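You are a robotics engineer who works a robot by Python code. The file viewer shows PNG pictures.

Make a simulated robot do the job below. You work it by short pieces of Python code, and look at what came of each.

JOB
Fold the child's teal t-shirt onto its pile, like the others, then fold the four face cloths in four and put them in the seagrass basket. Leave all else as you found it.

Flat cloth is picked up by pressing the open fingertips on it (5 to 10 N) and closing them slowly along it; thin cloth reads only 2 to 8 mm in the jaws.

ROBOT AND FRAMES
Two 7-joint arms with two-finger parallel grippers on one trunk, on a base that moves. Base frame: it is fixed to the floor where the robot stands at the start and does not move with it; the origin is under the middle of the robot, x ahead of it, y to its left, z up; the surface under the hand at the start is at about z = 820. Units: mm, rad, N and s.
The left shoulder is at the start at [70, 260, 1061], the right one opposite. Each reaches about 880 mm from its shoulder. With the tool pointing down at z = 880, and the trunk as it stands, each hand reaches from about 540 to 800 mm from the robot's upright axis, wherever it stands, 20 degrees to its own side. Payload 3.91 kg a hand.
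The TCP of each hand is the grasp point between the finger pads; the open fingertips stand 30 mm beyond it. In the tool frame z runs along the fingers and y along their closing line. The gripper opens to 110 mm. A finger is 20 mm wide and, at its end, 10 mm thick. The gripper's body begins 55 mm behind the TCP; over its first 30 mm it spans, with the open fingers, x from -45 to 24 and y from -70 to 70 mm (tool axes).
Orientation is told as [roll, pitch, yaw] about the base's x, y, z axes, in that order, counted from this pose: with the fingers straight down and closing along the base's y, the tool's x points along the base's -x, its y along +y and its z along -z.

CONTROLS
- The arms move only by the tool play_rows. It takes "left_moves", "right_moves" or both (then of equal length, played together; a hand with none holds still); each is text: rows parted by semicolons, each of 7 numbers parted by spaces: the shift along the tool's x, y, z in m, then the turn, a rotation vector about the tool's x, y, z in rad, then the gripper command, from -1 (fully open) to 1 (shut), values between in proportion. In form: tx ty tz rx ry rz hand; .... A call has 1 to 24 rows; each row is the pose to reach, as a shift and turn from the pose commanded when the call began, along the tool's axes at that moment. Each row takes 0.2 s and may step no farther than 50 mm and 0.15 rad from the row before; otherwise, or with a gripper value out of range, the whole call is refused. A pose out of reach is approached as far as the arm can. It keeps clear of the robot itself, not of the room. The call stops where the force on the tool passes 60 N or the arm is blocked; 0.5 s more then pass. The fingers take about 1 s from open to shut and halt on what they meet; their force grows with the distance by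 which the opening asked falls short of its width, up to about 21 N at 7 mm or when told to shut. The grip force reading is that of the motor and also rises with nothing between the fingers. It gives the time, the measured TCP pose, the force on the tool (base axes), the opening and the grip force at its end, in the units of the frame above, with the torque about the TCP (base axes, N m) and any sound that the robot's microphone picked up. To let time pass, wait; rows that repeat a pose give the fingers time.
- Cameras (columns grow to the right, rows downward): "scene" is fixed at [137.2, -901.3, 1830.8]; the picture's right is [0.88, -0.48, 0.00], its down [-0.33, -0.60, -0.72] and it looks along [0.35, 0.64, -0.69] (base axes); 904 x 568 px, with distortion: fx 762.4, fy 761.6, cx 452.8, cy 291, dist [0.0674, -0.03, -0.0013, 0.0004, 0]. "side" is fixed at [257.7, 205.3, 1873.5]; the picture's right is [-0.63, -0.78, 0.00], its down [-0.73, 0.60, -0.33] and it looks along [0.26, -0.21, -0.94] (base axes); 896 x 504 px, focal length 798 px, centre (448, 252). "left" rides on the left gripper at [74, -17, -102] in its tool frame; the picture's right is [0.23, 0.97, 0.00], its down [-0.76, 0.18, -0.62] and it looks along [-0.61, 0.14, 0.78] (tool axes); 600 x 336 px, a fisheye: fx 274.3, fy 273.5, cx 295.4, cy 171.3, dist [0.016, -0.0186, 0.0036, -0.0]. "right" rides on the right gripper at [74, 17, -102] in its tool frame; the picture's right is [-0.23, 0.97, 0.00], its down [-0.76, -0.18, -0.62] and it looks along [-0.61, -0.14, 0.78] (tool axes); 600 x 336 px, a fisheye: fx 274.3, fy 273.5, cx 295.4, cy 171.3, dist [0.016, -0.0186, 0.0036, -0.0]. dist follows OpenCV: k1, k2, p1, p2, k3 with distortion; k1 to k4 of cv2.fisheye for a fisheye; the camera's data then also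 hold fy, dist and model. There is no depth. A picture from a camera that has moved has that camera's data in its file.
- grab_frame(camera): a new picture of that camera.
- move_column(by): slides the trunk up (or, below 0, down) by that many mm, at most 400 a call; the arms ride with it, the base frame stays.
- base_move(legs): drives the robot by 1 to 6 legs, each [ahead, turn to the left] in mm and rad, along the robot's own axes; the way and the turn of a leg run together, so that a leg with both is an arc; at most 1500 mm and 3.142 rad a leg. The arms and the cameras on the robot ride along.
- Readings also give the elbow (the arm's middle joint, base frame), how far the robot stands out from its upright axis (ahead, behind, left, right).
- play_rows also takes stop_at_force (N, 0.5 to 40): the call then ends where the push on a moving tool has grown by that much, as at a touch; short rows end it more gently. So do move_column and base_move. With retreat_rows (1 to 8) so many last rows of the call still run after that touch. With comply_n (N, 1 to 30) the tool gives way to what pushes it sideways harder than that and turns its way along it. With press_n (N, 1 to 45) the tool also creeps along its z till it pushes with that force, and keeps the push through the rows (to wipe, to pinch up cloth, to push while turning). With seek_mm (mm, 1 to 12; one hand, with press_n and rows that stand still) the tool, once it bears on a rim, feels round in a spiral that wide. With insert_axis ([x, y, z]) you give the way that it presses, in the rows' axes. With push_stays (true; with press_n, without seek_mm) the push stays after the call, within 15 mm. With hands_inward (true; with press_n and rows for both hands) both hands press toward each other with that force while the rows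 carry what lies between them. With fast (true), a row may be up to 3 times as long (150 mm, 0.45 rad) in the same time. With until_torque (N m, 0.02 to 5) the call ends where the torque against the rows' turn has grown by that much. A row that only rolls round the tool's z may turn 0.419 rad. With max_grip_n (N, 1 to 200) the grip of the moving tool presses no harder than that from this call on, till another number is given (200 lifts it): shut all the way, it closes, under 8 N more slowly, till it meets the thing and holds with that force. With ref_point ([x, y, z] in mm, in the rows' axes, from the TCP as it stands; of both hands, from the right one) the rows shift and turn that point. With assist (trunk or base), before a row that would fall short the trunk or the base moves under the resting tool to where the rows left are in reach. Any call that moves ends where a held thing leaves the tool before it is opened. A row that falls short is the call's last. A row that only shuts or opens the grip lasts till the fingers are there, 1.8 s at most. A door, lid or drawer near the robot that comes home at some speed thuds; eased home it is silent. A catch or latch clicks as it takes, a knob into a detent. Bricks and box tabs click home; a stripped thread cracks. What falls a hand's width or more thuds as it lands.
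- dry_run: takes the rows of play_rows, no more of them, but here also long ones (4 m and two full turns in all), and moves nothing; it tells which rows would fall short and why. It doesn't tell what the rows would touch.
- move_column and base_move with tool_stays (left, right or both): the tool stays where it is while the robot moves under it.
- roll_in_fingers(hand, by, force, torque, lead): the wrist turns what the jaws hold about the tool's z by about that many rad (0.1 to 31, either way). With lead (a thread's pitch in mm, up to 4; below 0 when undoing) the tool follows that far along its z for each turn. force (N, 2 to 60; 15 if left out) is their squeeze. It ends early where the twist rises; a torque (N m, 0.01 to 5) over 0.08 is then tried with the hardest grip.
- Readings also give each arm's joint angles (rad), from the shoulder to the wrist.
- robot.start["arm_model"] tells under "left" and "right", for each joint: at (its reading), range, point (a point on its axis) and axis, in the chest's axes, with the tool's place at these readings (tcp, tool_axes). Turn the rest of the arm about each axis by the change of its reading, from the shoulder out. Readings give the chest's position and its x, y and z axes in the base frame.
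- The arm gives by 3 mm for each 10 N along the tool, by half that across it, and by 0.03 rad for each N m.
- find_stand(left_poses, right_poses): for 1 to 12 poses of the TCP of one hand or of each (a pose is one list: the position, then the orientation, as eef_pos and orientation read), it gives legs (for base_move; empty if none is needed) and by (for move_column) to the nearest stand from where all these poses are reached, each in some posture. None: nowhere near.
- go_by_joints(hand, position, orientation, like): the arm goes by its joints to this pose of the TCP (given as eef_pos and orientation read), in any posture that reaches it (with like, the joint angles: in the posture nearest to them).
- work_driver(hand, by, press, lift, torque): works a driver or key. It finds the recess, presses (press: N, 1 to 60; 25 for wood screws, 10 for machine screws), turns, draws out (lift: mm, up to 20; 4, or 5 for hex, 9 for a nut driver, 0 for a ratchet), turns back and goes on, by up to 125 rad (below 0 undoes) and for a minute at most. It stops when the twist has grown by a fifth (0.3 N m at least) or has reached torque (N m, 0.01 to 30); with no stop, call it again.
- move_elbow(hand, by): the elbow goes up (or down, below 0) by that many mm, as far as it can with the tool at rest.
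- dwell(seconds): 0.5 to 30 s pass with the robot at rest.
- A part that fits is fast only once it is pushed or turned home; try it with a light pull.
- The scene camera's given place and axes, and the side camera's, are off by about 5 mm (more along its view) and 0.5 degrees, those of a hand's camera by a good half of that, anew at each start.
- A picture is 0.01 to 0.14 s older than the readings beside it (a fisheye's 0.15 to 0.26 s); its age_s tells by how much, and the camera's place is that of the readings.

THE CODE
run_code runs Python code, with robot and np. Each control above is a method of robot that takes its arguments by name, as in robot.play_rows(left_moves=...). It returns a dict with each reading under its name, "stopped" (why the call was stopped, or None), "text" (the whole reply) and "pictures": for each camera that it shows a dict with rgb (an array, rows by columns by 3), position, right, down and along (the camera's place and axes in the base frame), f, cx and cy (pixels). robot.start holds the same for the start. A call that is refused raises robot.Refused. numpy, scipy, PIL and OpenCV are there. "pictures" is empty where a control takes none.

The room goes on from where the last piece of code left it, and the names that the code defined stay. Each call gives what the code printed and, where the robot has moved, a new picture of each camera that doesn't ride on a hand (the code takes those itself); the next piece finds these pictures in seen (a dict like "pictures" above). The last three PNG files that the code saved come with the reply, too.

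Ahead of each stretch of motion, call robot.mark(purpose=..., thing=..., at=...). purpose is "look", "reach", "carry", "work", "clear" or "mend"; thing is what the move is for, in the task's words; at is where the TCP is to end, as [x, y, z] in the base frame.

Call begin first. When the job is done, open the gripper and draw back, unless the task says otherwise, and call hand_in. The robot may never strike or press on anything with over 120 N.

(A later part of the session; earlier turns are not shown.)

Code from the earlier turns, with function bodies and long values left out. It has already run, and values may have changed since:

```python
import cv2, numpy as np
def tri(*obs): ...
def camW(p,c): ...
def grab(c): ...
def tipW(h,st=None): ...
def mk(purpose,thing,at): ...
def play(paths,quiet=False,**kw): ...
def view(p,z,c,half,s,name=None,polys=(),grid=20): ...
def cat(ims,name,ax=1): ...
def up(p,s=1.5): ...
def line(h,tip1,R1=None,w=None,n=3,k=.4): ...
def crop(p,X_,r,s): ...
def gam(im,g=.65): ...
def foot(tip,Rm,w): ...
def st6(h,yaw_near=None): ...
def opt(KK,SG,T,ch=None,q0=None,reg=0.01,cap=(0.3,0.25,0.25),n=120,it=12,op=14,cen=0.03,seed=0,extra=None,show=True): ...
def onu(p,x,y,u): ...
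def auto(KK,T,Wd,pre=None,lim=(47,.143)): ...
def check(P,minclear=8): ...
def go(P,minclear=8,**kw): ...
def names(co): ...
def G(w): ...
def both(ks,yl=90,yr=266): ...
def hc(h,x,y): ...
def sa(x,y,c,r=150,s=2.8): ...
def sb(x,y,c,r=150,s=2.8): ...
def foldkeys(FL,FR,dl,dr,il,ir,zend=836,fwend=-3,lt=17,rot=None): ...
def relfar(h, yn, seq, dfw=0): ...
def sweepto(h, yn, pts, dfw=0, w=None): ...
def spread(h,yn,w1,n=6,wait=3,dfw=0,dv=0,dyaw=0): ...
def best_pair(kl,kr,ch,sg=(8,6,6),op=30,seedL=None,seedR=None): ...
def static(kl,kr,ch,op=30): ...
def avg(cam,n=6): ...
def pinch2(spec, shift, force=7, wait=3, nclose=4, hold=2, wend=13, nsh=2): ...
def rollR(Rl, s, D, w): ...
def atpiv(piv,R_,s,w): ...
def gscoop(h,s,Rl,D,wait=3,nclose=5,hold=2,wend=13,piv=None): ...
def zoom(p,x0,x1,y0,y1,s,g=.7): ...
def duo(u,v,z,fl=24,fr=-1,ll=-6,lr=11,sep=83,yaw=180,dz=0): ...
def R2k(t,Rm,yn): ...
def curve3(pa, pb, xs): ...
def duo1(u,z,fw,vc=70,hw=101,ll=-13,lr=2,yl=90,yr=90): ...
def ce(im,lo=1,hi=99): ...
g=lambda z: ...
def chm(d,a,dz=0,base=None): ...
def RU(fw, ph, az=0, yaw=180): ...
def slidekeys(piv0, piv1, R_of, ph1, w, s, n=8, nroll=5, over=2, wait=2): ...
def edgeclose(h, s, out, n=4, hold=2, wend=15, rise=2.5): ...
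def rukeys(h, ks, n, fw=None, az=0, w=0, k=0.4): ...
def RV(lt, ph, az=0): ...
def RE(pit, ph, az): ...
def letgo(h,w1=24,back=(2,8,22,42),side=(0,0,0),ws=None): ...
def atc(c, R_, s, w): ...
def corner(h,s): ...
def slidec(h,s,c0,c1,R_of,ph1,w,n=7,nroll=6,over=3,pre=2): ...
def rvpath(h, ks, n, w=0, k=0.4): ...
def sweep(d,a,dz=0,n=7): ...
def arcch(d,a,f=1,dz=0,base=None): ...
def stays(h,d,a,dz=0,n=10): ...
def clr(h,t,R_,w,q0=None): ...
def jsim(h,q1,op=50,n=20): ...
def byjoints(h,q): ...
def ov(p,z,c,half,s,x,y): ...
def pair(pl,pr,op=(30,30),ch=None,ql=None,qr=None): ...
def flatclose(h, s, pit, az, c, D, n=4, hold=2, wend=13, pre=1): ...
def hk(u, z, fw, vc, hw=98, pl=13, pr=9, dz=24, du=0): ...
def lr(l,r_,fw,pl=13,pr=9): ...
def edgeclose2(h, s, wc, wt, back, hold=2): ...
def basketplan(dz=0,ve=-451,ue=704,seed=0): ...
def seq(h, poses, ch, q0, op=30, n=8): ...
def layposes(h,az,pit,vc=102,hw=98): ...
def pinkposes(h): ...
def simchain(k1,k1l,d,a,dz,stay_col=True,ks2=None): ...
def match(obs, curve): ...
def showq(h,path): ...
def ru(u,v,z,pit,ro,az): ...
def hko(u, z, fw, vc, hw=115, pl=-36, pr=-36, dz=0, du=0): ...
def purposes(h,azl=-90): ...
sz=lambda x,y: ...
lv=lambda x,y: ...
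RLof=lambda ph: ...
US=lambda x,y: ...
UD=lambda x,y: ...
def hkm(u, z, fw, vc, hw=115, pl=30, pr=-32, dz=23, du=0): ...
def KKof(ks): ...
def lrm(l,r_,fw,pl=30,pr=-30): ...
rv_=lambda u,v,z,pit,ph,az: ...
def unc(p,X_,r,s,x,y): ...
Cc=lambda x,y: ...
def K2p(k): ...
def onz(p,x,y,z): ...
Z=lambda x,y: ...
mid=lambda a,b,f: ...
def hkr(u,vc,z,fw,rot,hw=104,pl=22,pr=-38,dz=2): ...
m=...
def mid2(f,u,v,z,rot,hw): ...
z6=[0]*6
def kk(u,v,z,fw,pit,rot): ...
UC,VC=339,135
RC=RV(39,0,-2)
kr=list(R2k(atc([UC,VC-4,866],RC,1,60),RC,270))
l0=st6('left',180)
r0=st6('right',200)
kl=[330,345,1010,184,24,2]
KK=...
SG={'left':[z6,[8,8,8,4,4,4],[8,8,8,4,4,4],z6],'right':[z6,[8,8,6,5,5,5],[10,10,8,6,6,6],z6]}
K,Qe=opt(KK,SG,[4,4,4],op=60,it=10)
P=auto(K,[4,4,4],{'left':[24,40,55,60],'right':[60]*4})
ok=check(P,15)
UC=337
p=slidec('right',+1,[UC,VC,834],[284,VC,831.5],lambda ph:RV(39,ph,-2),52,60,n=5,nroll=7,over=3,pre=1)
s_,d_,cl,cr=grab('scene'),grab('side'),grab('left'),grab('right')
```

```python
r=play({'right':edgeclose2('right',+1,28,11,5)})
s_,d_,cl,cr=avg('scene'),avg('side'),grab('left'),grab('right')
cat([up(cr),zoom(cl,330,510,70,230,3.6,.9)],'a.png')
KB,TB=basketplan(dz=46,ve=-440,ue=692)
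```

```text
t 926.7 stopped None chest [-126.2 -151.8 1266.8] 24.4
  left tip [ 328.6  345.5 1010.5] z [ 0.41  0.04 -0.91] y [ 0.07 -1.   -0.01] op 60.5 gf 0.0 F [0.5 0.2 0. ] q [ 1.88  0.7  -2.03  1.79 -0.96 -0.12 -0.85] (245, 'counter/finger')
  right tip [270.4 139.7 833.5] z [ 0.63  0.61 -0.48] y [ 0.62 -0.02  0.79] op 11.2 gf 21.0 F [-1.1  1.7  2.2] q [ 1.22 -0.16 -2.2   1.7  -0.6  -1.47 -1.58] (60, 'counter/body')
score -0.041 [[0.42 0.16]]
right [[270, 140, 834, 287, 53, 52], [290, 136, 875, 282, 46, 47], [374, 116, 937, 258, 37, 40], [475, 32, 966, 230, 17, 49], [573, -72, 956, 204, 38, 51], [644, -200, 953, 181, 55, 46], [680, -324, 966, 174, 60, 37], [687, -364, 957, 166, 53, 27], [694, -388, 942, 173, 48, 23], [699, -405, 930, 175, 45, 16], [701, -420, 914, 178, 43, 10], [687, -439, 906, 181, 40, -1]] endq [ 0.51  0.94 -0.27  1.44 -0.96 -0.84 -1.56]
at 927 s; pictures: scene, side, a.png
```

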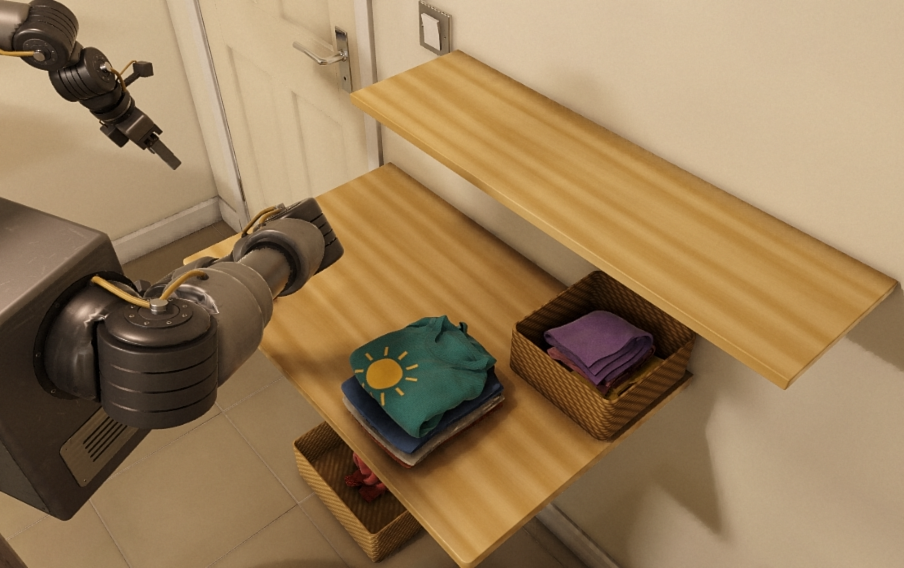

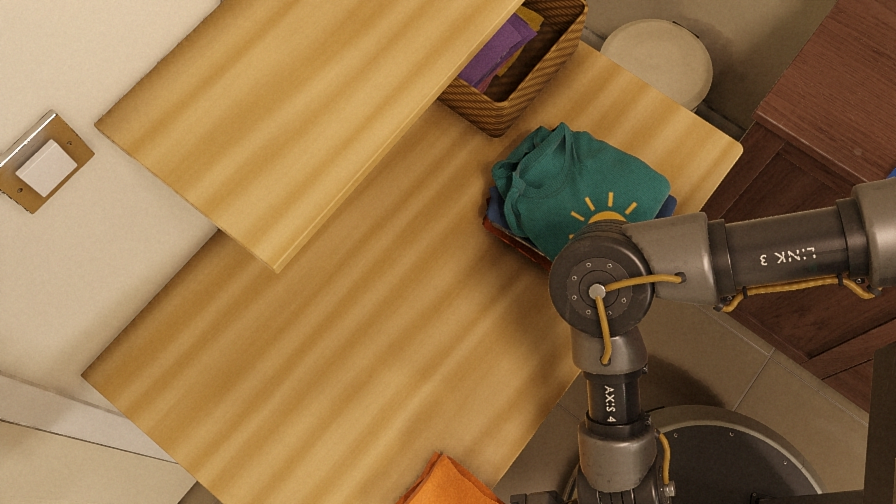

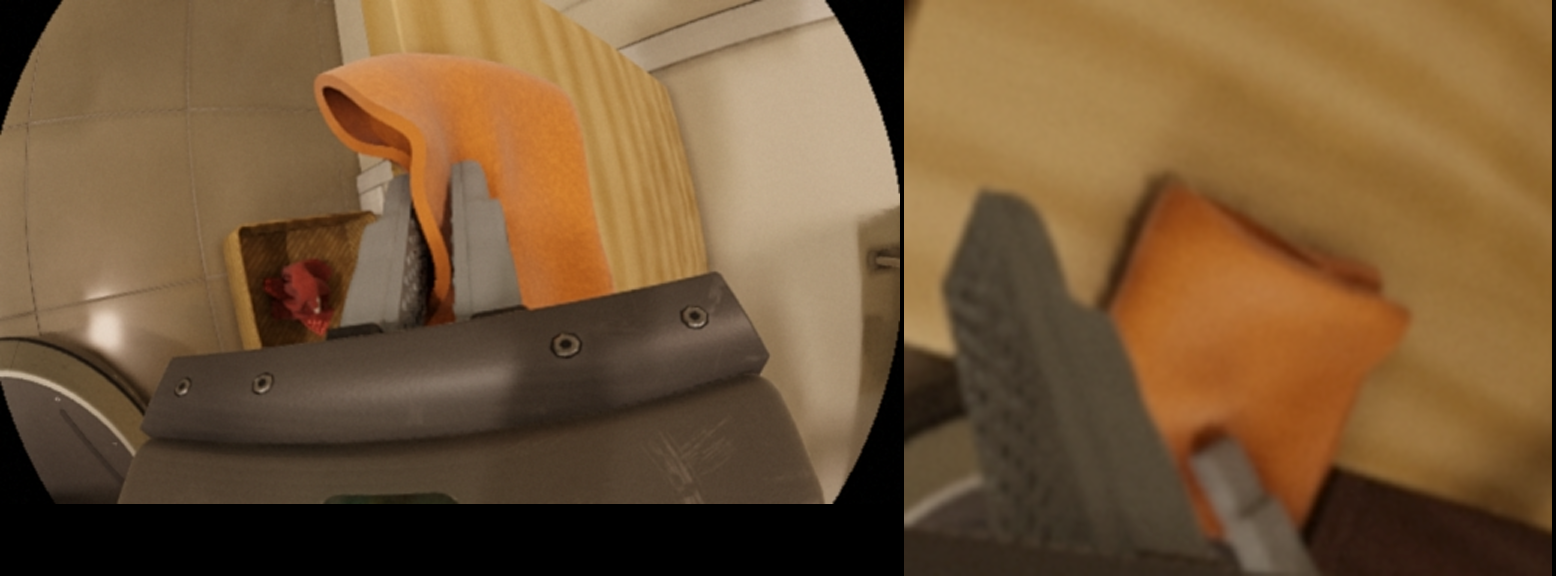

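```python
P=auto({'right':KB[:8]},TB[:7],[0]*8)
mk('carry','orange face cloth',KB[-1][:3])
r=go(P,12)
s_,d_,cr=avg('scene'),avg('side'),avg('right')
cat([up(cr),view(cr,895,(690,-420),110,2.3)],'a.png'); cat([gam(crop(s_,(690,-400,890),90,4)),gam(crop(d_,(640,-400,890),90,4))],'b.png')
```

```text
right 26 rows (np.float64(46.2), np.float64(0.136)) margin 0.21 clear 7 (20, 'pile/elbow') err 0.0 jump 0.26 endq [ 0.34  0.88 -0.07  1.62 -0.75 -0.62 -1.36]
  mutual (141, 'body/cam')
t 933.2 stopped None chest [-125.4 -152.  1267.1] 24.4
  left tip [ 329.6  345.3 1010.1] z [ 0.41  0.04 -0.91] y [ 0.07 -1.   -0.01] op 60.5 gf 0.1 F [ 0.1  0.1 -0.2] q [ 1.87  0.7  -2.03  1.79 -0.95 -0.12 -0.85] (244, 'counter/finger')
  right tip [ 687.6 -364.8  957.3] z [ 0.77  0.29 -0.57] y [-0.01 -0.88 -0.47] op 9.8 gf 18.3 F [0.6 0.3 0.3] q [ 0.35  0.92 -0.13  1.62 -0.71 -0.6  -1.32] (20, 'shelf/w6')
at 934 s; pictures: scene, side, a.png, b.png
```

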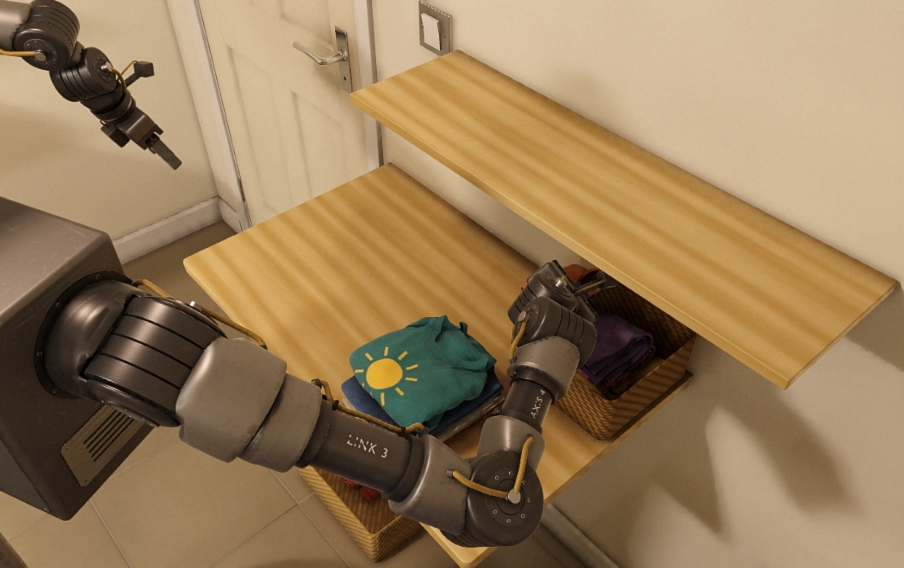

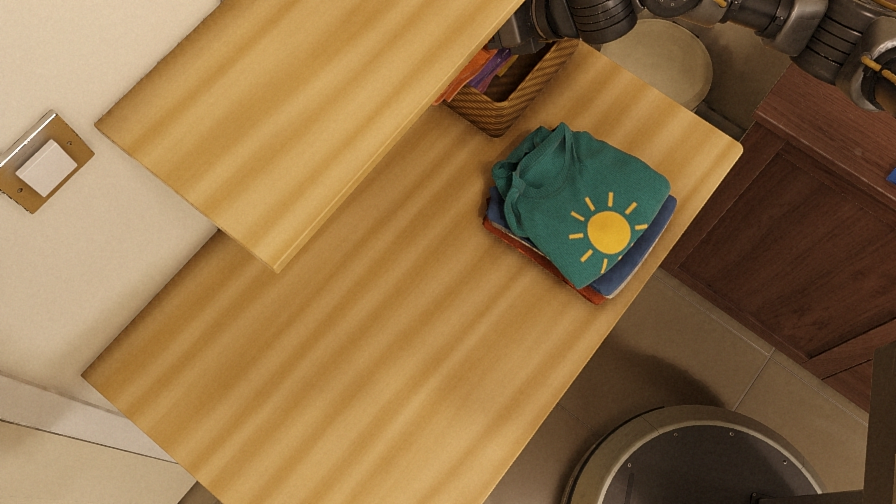

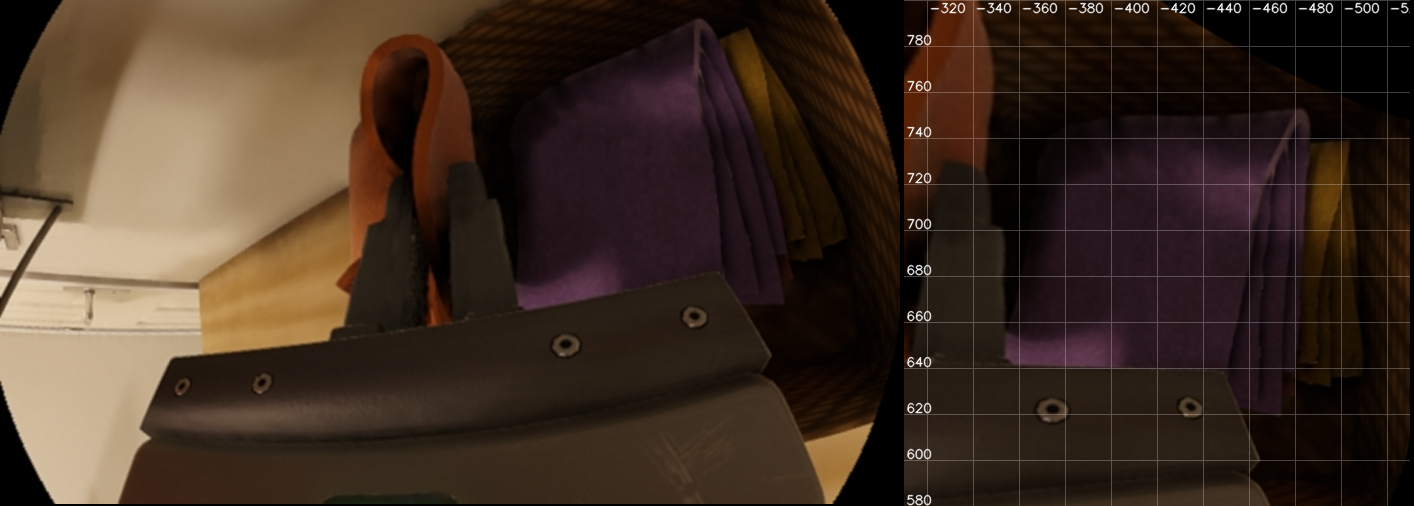

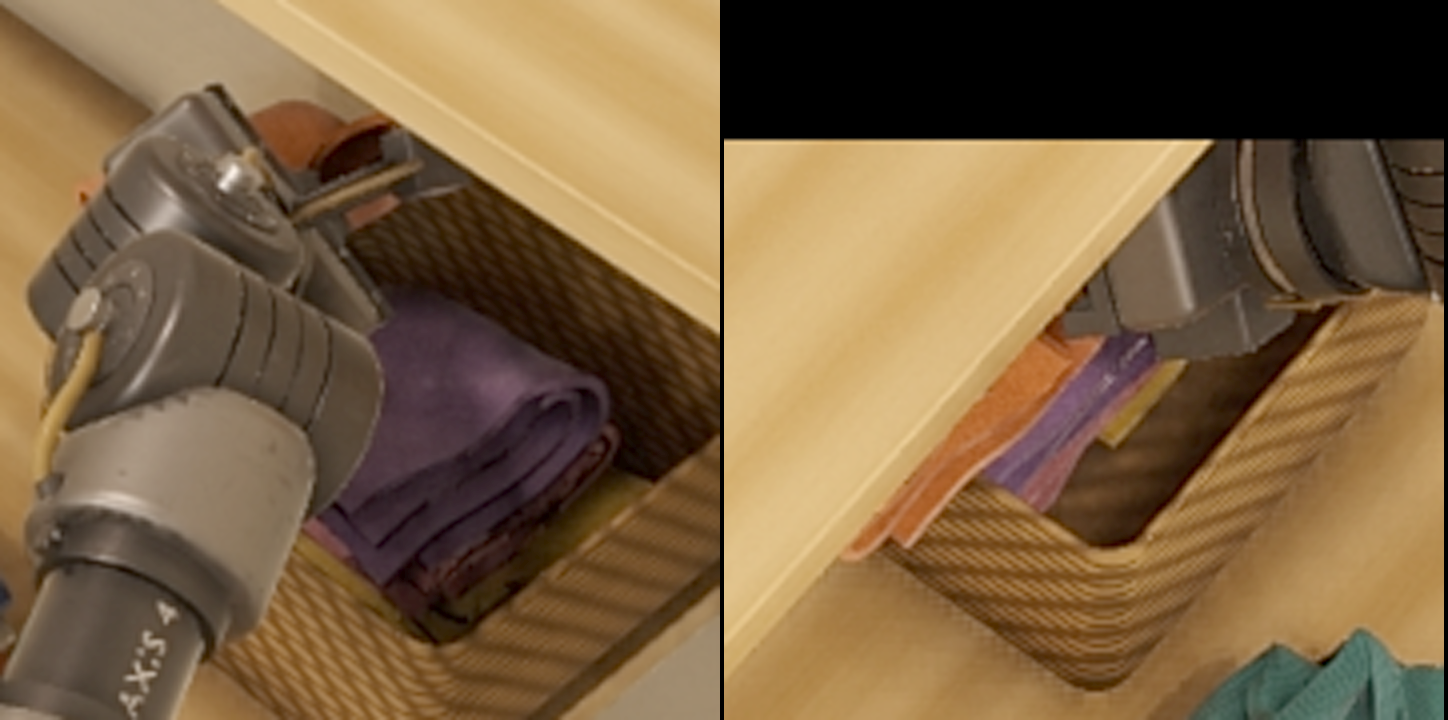

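```python
k0=st6('right',180)
KK={'right':[k0,rv_(689,-396,947,47,27,0),rv_(690,-420,933,45,24,0),rv_(690,-435,921,44,21,0),rv_(690,-441,913,43,19,0)]}
P=auto(KK,[2,2,2,2],[0]*5)
mk('carry','orange face cloth',[690,-441,913])
r=go(P,12)
s_,d_,cr=avg('scene'),avg('side'),grab('right')
cat([up(cr)],'a.png'); cat([gam(crop(s_,(690,-400,890),90,4)),gam(crop(d_,(640,-400,890),90,4))],'b.png')
```

```text
right 8 rows (np.float64(17.4), np.float64(0.033)) margin 0.65 clear 7 (18, 'basketF/body') err 0.0 jump 0.06 endq [ 0.37  1.01 -0.17  1.42 -0.81 -0.46 -1.44]
  mutual (584, 'upper/upper')
t 935.7 stopped None chest [-125.9 -151.8 1267.2] 24.4
  left tip [ 329.2  345.4 1010.3] z [ 0.41  0.04 -0.91] y [ 0.07 -1.   -0.01] op 60.5 gf 0.0 F [ 0.1  0.3 -0.3] q [ 1.87  0.7  -2.03  1.79 -0.95 -0.12 -0.85] (244, 'counter/finger')
  right tip [ 689.7 -440.1  913.4] z [ 0.68  0.23 -0.69] y [-0.   -0.95 -0.32] op 9.8 gf 19.0 F [0.5 1.  1.5] q [ 0.38  1.01 -0.18  1.42 -0.81 -0.47 -1.43] (18, 'basketF/body')
at 936 s; pictures: scene, side, a.png, b.png
```

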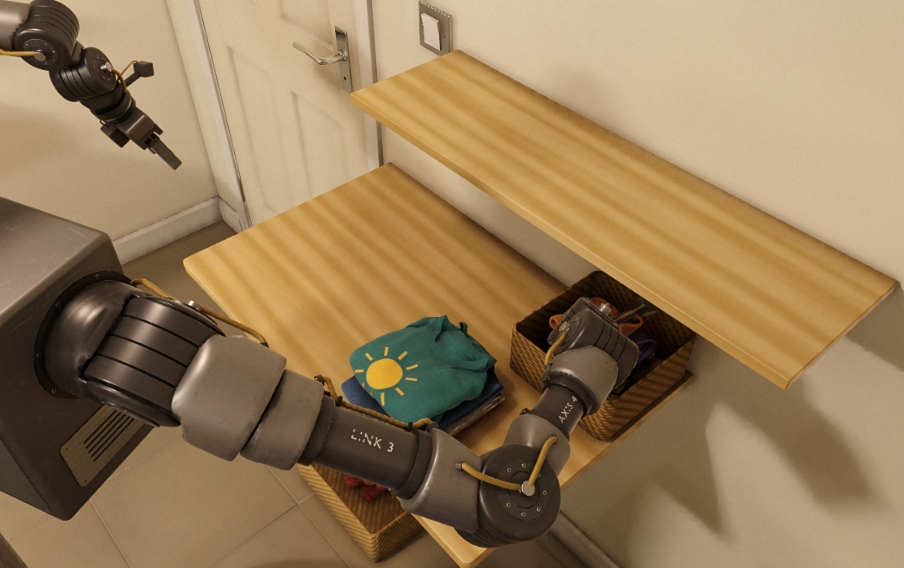

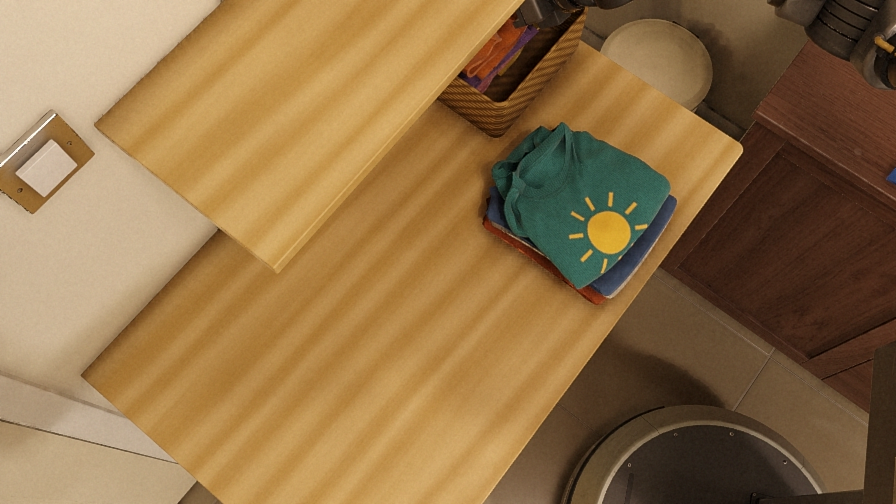

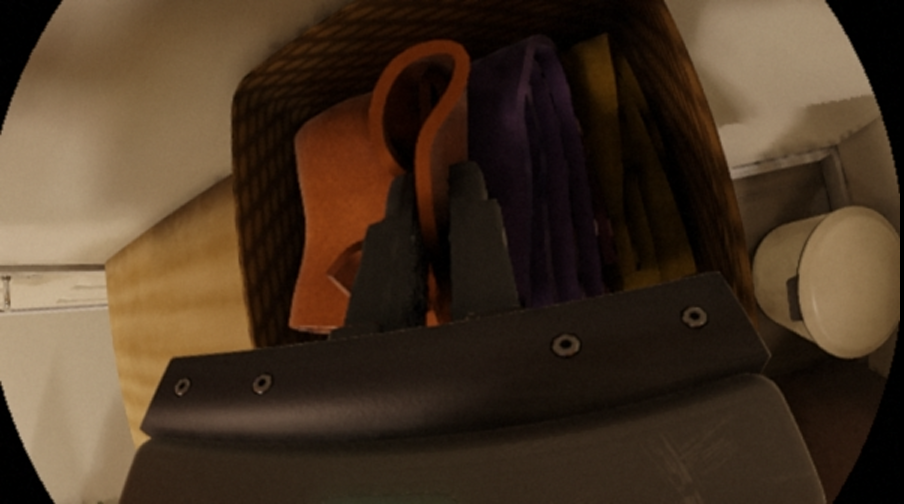

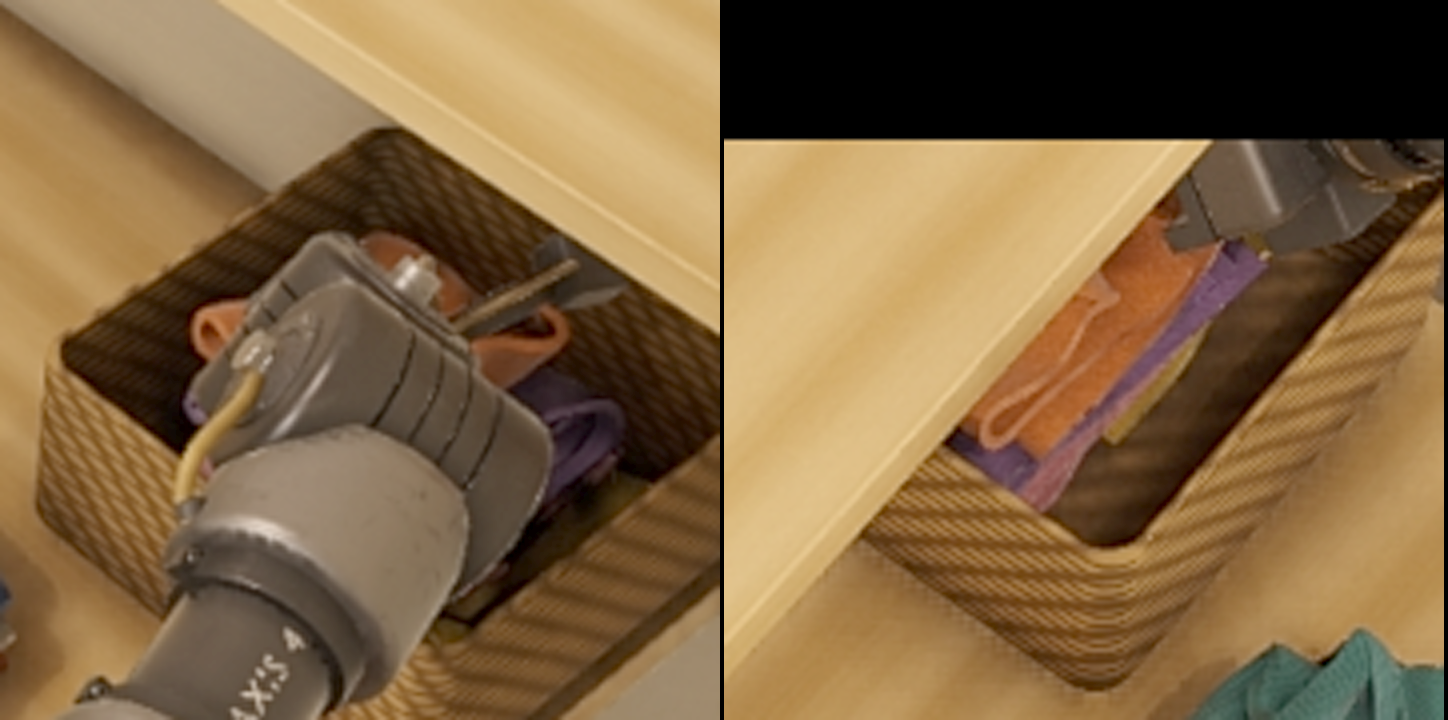

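```python
cr=avg('right'); D=lambda x,y: unc(d_,(640,-400,890),90,4,x-724,y)
print('corner',tri(D(1115,297),(cr,327/1.5,274/1.5)))
print('near-left top',tri(D(985,440),(cr,292/1.5,325/1.5)))
cat([zoom(cr,170,340,10,240,4,.6),zoom(d_,450,540,10,100,10,.8)],'a.png')
k0=st6('right',180)
for ph in (19,26,32):
  for z in (918,926):
    KK={'right':[k0,rv_(688,-446,z-2,43,ph,0),rv_(682,-460,z+2,44,ph-2,0),rv_(668,-474,z+14,47,ph-6,0),rv_(648,-478,z+32,52,ph-12,0)]}
    print(ph,z); check(auto(KK,[2,2,2,2],[10,20,28,32,36]))
```

```text
corner (array([ 649.8, -402.8,  934.7]), [16.0, 16.0])
near-left top (array([ 645.5, -343. ,  908.6]), [2.7, 2.7])
19 918
  right 8 rows (np.float64(14.7), np.float64(0.075)) margin 0.65 clear 0 (19, 'basketF/body') err 0.0 jump 0.09 endq [ 0.06  1.18 -0.09  1.75 -0.6  -0.67 -1.42]
  mutual (588, 'upper/upper')
19 926
  right 8 rows (np.float64(14.7), np.float64(0.075)) margin 0.63 clear 4 (20, 'shelf/w6') err 0.0 jump 0.09 endq [ 0.07  1.19 -0.08  1.76 -0.63 -0.67 -1.4 ]
  mutual (588, 'upper/upper')
26 918
  right 8 rows (np.float64(14.8), np.float64(0.09)) margin 0.66 clear 2 (10, 'basketR/body') err 0.0 jump 0.09 endq [-0.    1.15  0.01  1.73 -0.59 -0.56 -1.39]
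  mutual (588, 'upper/upper')
26 926
  right 8 rows (np.float64(14.8), np.float64(0.09)) margin 0.65 clear 1 (17, 'basketR/body') err 0.0 jump 0.09 endq [ 0.    1.17  0.02  1.74 -0.61 -0.56 -1.36]
  mutual (588, 'upper/upper')
32 918
  right 9 rows (np.float64(14.9), np.float64(0.119)) margin 0.67 clear 3 (2, 'basketR/body') err 0.0 jump 0.12 endq [-0.05  1.13  0.08  1.7  -0.59 -0.47 -1.36]
  mutual (588, 'upper/upper')
32 926
  right 9 rows (np.float64(14.9), np.float64(0.119)) margin 0.66 clear 2 (9, 'basketR/body') err 0.0 jump 0.12 endq [-0.05  1.14  0.09  1.71 -0.61 -0.47 -1.34]
  mutual (588, 'upper/upper')
at 936 s; pictures: a.png
```

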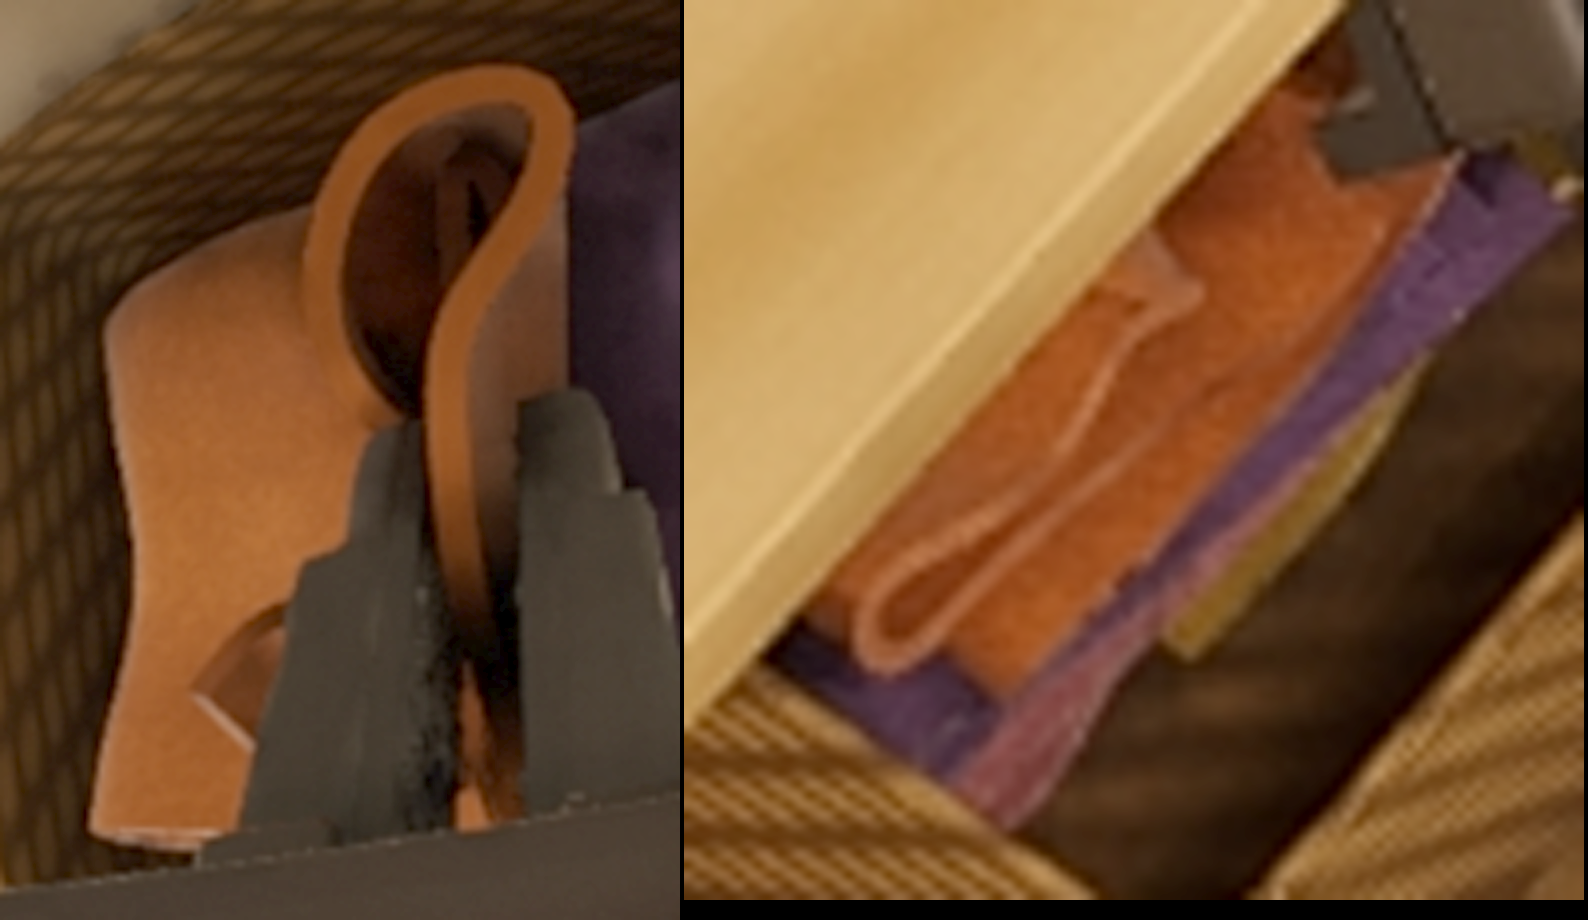

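```python
KK={'right':[k0,rv_(688,-447,918,43,19,0),rv_(680,-461,926,44,17,0),rv_(664,-472,939,48,13,0),rv_(641,-470,957,54,9,0),[589,-450,976,178,54,7],[530,-435,993,178,44,5]]}
P=auto(KK,[2,2,2,2,2,3],[10,21,30,36,42,50,60])
mk('clear','orange face cloth',[530,-435,993])
r=go(P,12)
s_,d_,cr=avg('scene'),avg('side'),avg('right')
cat([up(cr)],'a.png'); cat([gam(crop(s_,(690,-420,890),90,4)),gam(crop(d_,(640,-400,890),90,4))],'b.png')
```

```text
right 13 rows (np.float64(31.3), np.float64(0.085)) margin 0.29 clear 0 (20, 'basketF/body') err 0.0 jump 0.25 endq [ 0.15  1.38 -0.16  2.22 -1.15 -0.77 -0.67]
  mutual (588, 'upper/upper')
t 938.9 stopped None chest [-125.8 -152.1 1267.6] 24.4
  left tip [ 329.3  345.  1010.4] z [ 0.41  0.04 -0.91] y [ 0.07 -1.   -0.01] op 60.5 gf 0.1 F [0.1 0.1 0. ] q [ 1.87  0.7  -2.03  1.79 -0.95 -0.12 -0.86] (245, 'counter/finger')
  right tip [ 530.1 -436.2  992.9] z [ 0.69  0.07 -0.72] y [ 0.01 -1.   -0.09] op 59.9 gf 0.1 F [ 0.5 -0.2  0.4] q [ 0.11  1.38 -0.12  2.22 -1.13 -0.77 -0.7 ] (43, 'shelf/cam')
at 939 s; pictures: scene, side, a.png, b.png
```

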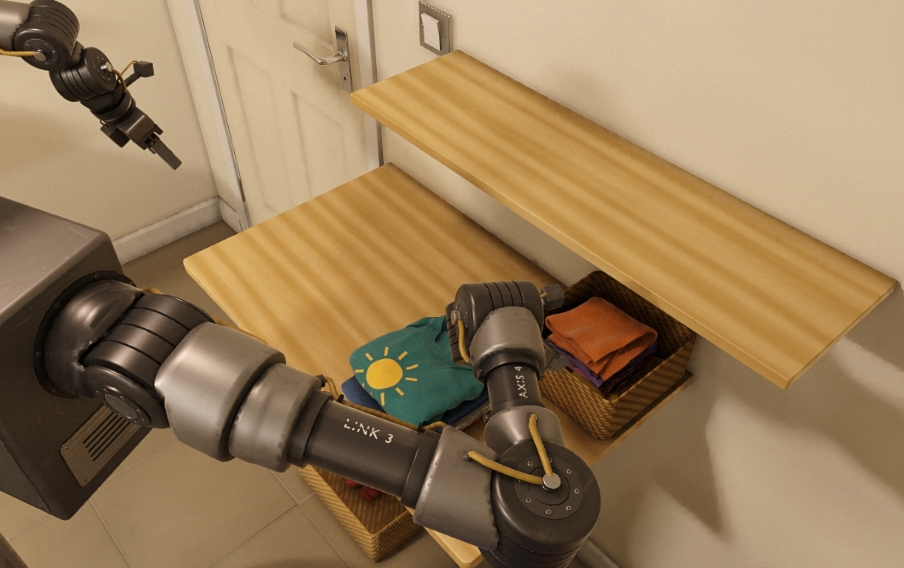

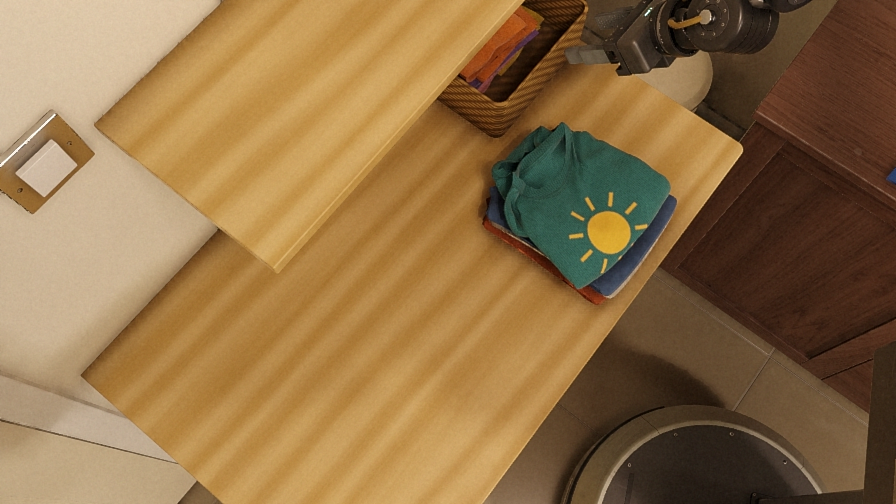

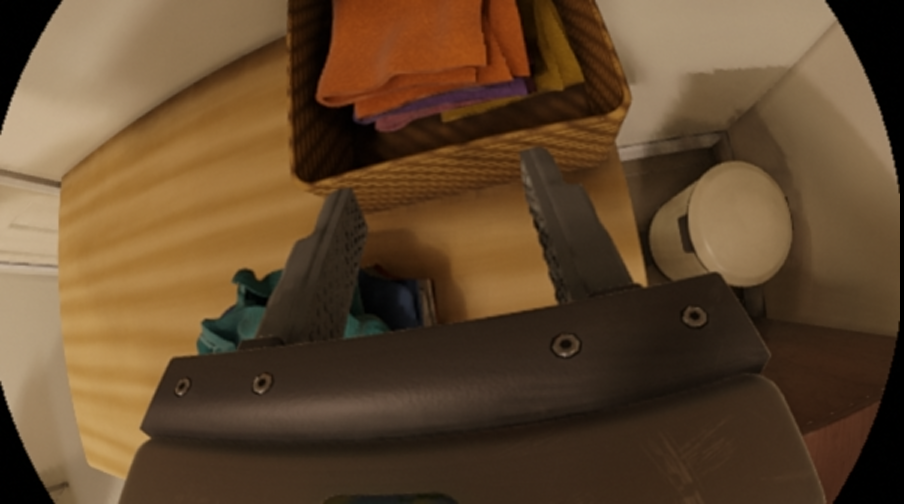

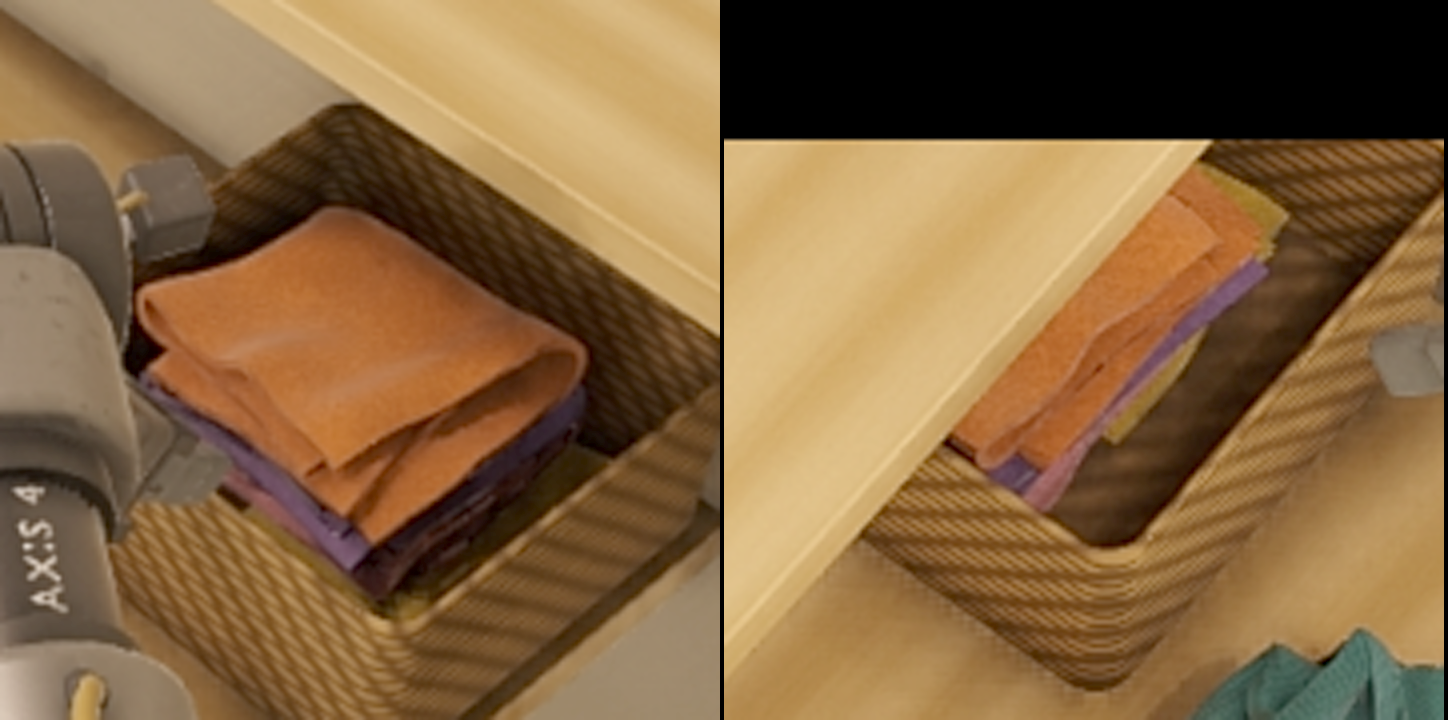

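```python
S=lambda x,y: unc(s_,(690,-420,890),90,4,x,y); Cc=lambda x,y:(cr,x/1.5,y/1.5); D=lambda x,y: unc(d_,(640,-400,890),90,4,x-724,y)
print('top',tri(S(333,470),Cc(487,65),D(1217,243)))
print('2nd',tri(S(304,477),Cc(476,82)))
print('3rd',tri(S(345,516),Cc(514,80)))
print('4th',tri(S(370,543),Cc(530,75),D(1262,237)))
print('near-left top',tri(S(140,300),Cc(318,98),D(985,468)))
s8=avg('scene',10)
cat([zoom(s8,500,710,255,450,5,.8),zoom(cr,180,430,0,150,3.6,.8)],'a.png')
s0=camW(robot.start['pictures']['scene'],'scene'); d0=camW(robot.start['pictures']['side'],'side')
cat([s0['rgb'],s8['rgb']],'b.png'); cat([d0['rgb'],d_['rgb']],'c.png')
```

```text
top (array([ 627.1, -458.8,  907.1]), [2.4, 1.5, 0.9])
2nd (array([ 622.6, -448.7,  896.5]), [1.6, 1.6])
3rd (array([ 617.8, -473.2,  897.8]), [1.0, 1.0])
4th (array([ 623.5, -484.2,  887.4]), [2.0, 2.2, 0.2])
near-left top (array([ 640.8, -338.9,  901.7]), [2.1, 4.2, 2.5])
at 939 s; pictures: a.png, b.png, c.png
```

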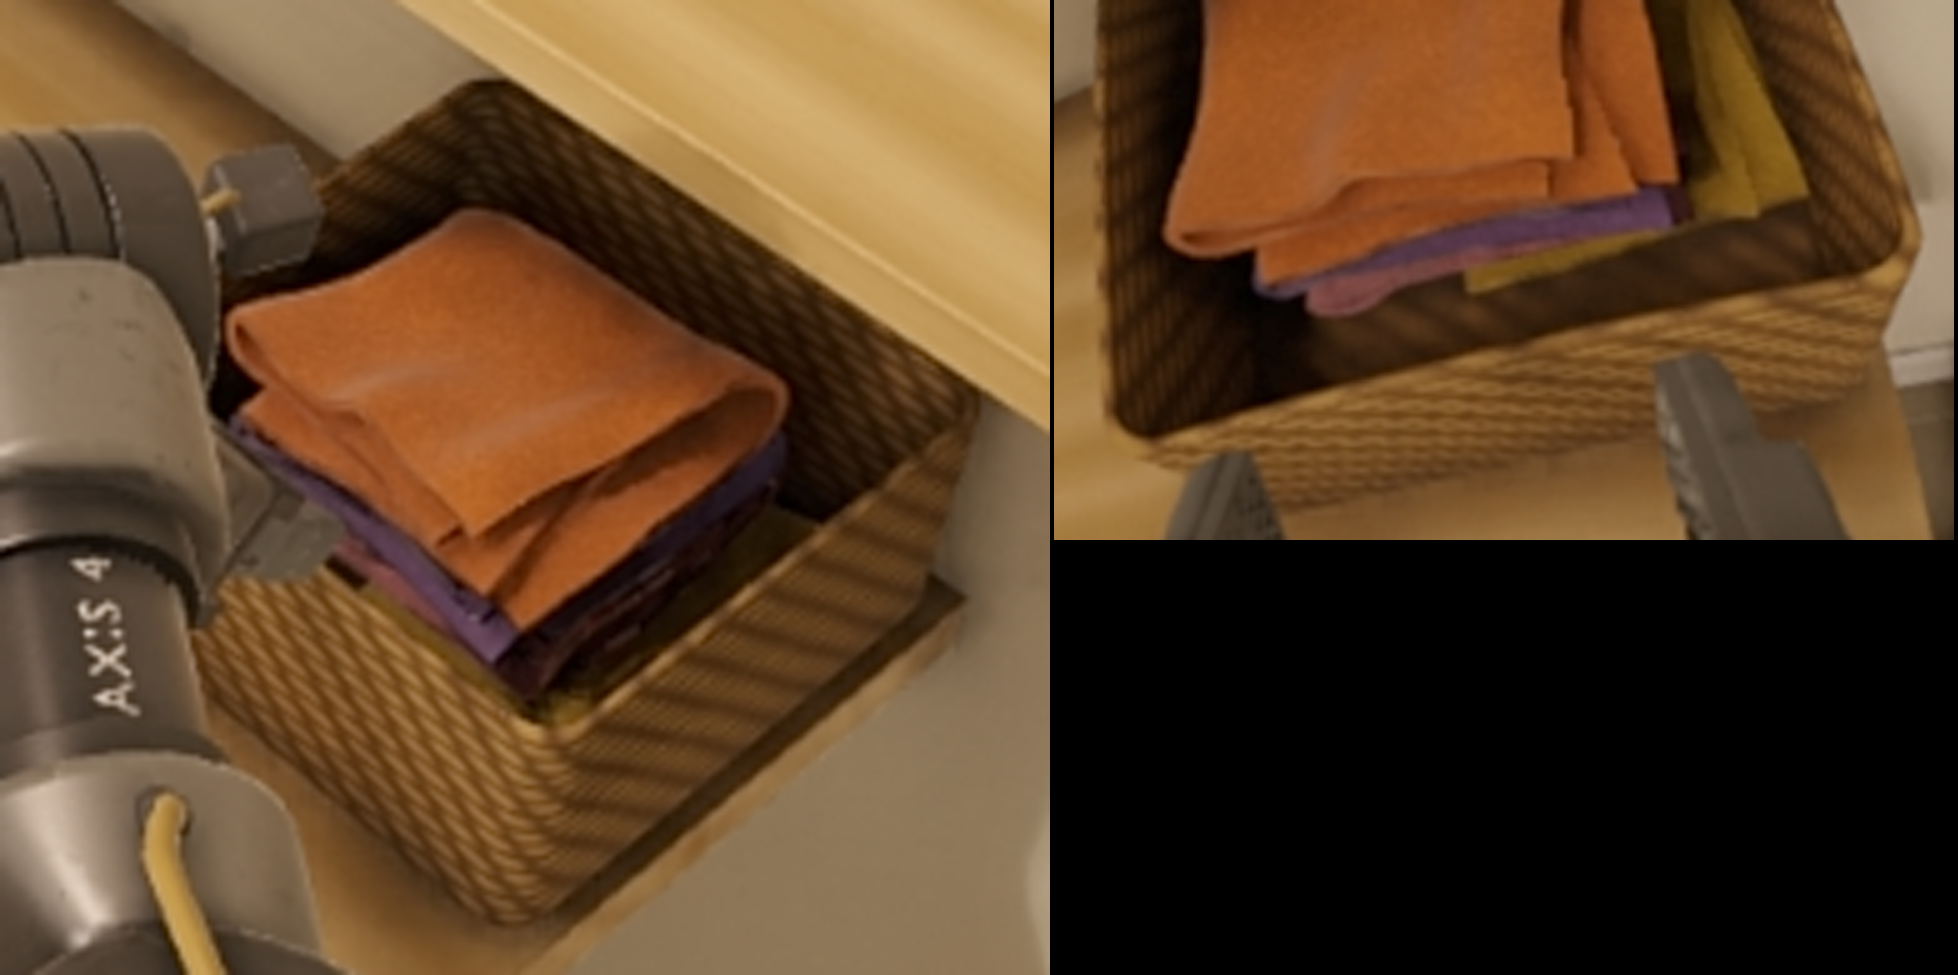

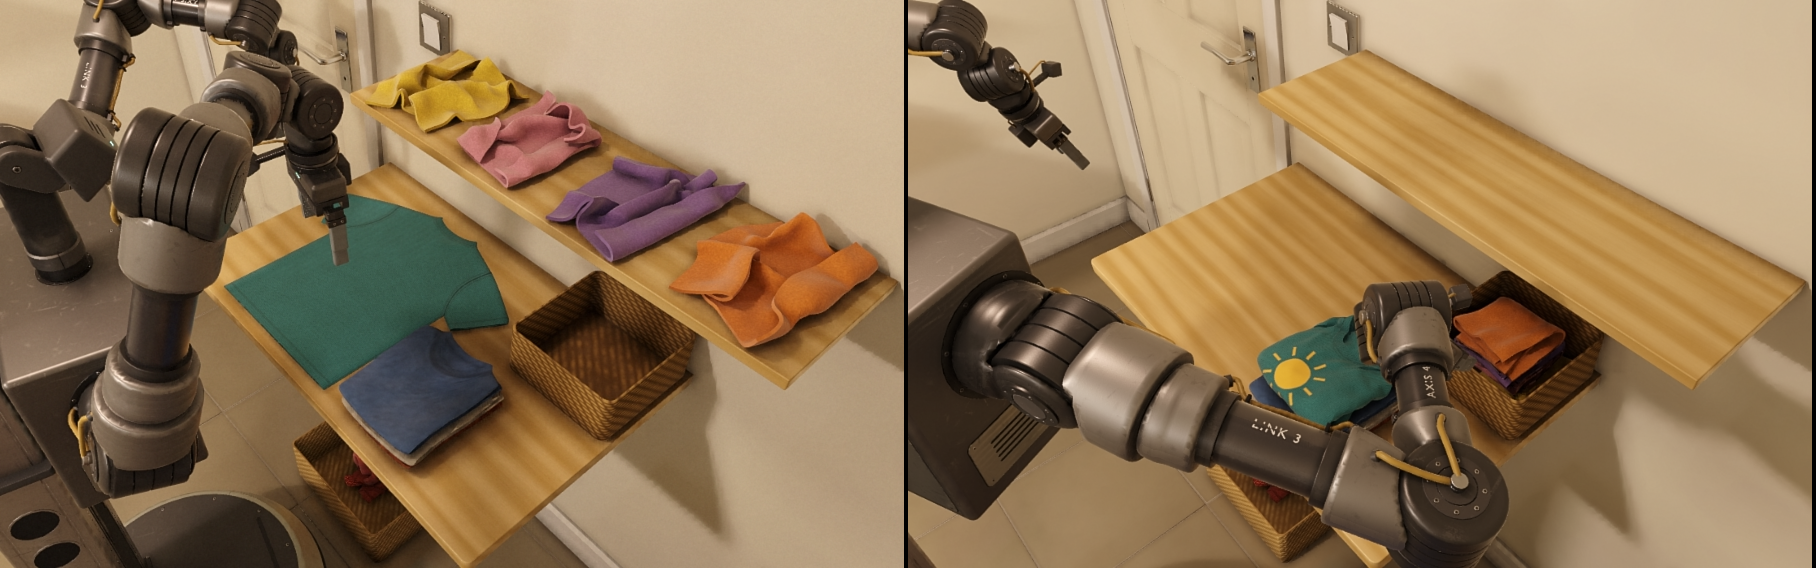

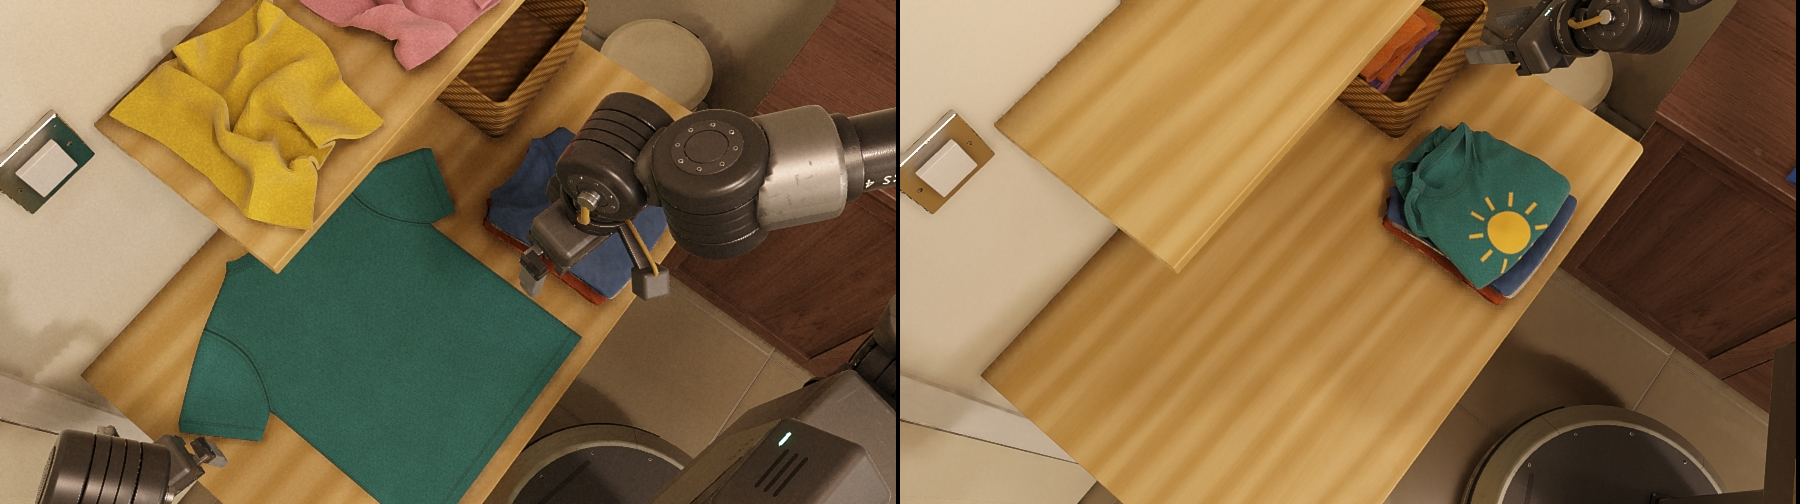

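```python
r0=st6('right',180); l0=st6('left',180)
KK={'right':[r0,[470,-440,1025,176,30,3],[410,-440,1075,174,14,0]],'left':[l0,m(l0,[300,360,1040,184,22,2],.5),[300,360,1040,184,22,2]]}
SG={'right':[z6,[6,10,6,5,5,5],[10,20,10,8,8,8]],'left':[z6]*3}
K,Qe=opt(KK,SG,[3,3],op=110,it=10,cap=(.2,.4,.25))
P=auto(K,[3,3],[60,85,110]); ok=check(P,20)
if ok:
    mk('clear','orange face cloth',K['right'][-1][:3])
    r=play(P)
    s_,d_,cr=avg('scene',8),avg('side',8),avg('right')
    cat([up(cr)],'a.png'); cat([zoom(s_,325,710,255,480,3.2,.85),zoom(d_,430,690,0,320,2.25,.85)],'b.png')
```

```text
score -0.001 [[0.28 0.52 0.87 1.89 5.95]]
right [[530, -436, 993, 178, 44, 5], [470, -446, 1025, 175, 31, 7], [410, -441, 1075, 174, 13, 0]] endq [-0.18  2.02  0.19  2.37 -1.19  0.07 -0.11]
left [[329, 345, 1010, 184, 24, 2], [315, 353, 1025, 184, 23, 2], [300, 360, 1040, 184, 22, 2]] endq [ 1.96  0.76 -2.03  1.84 -1.03 -0.04 -0.86]
  right 6 rows (np.float64(26.3), np.float64(0.134)) margin 0.14 clear 0 (52, 'shelf/cam') err 0.0 jump 0.17 endq [-0.18  2.02  0.18  2.37 -1.18  0.07 -0.11]
  left 6 rows (np.float64(7.3), np.float64(0.007)) margin 0.44 clear 0 (249, 'counter/finger') err 0.0 jump 0.01 endq [ 1.96  0.76 -2.03  1.84 -1.03 -0.04 -0.86]
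  mutual (594, 'upper/upper')
t 941.4 stopped None chest [-125.5 -152.5 1265.1] 24.4
  left tip [ 300.4  359.9 1040.6] z [ 0.37  0.03 -0.93] y [ 0.07 -1.   -0.  ] op 110.0 gf 0.0 F [0.2 0.2 0.3] q [ 1.96  0.76 -2.02  1.84 -1.04 -0.03 -0.86] (275, 'counter/finger')
  right tip [ 410.8 -440.2 1076.6] z [ 0.22  0.   -0.98] y [-0.1  -0.99 -0.03] op 110.0 gf 0.1 F [0.4 0.1 0.5] q [-0.16  2.09  0.1   2.36 -1.09  0.08 -0.1 ] (88, 'shelf/cam')
at 941 s; pictures: scene, side, a.png, b.png
```

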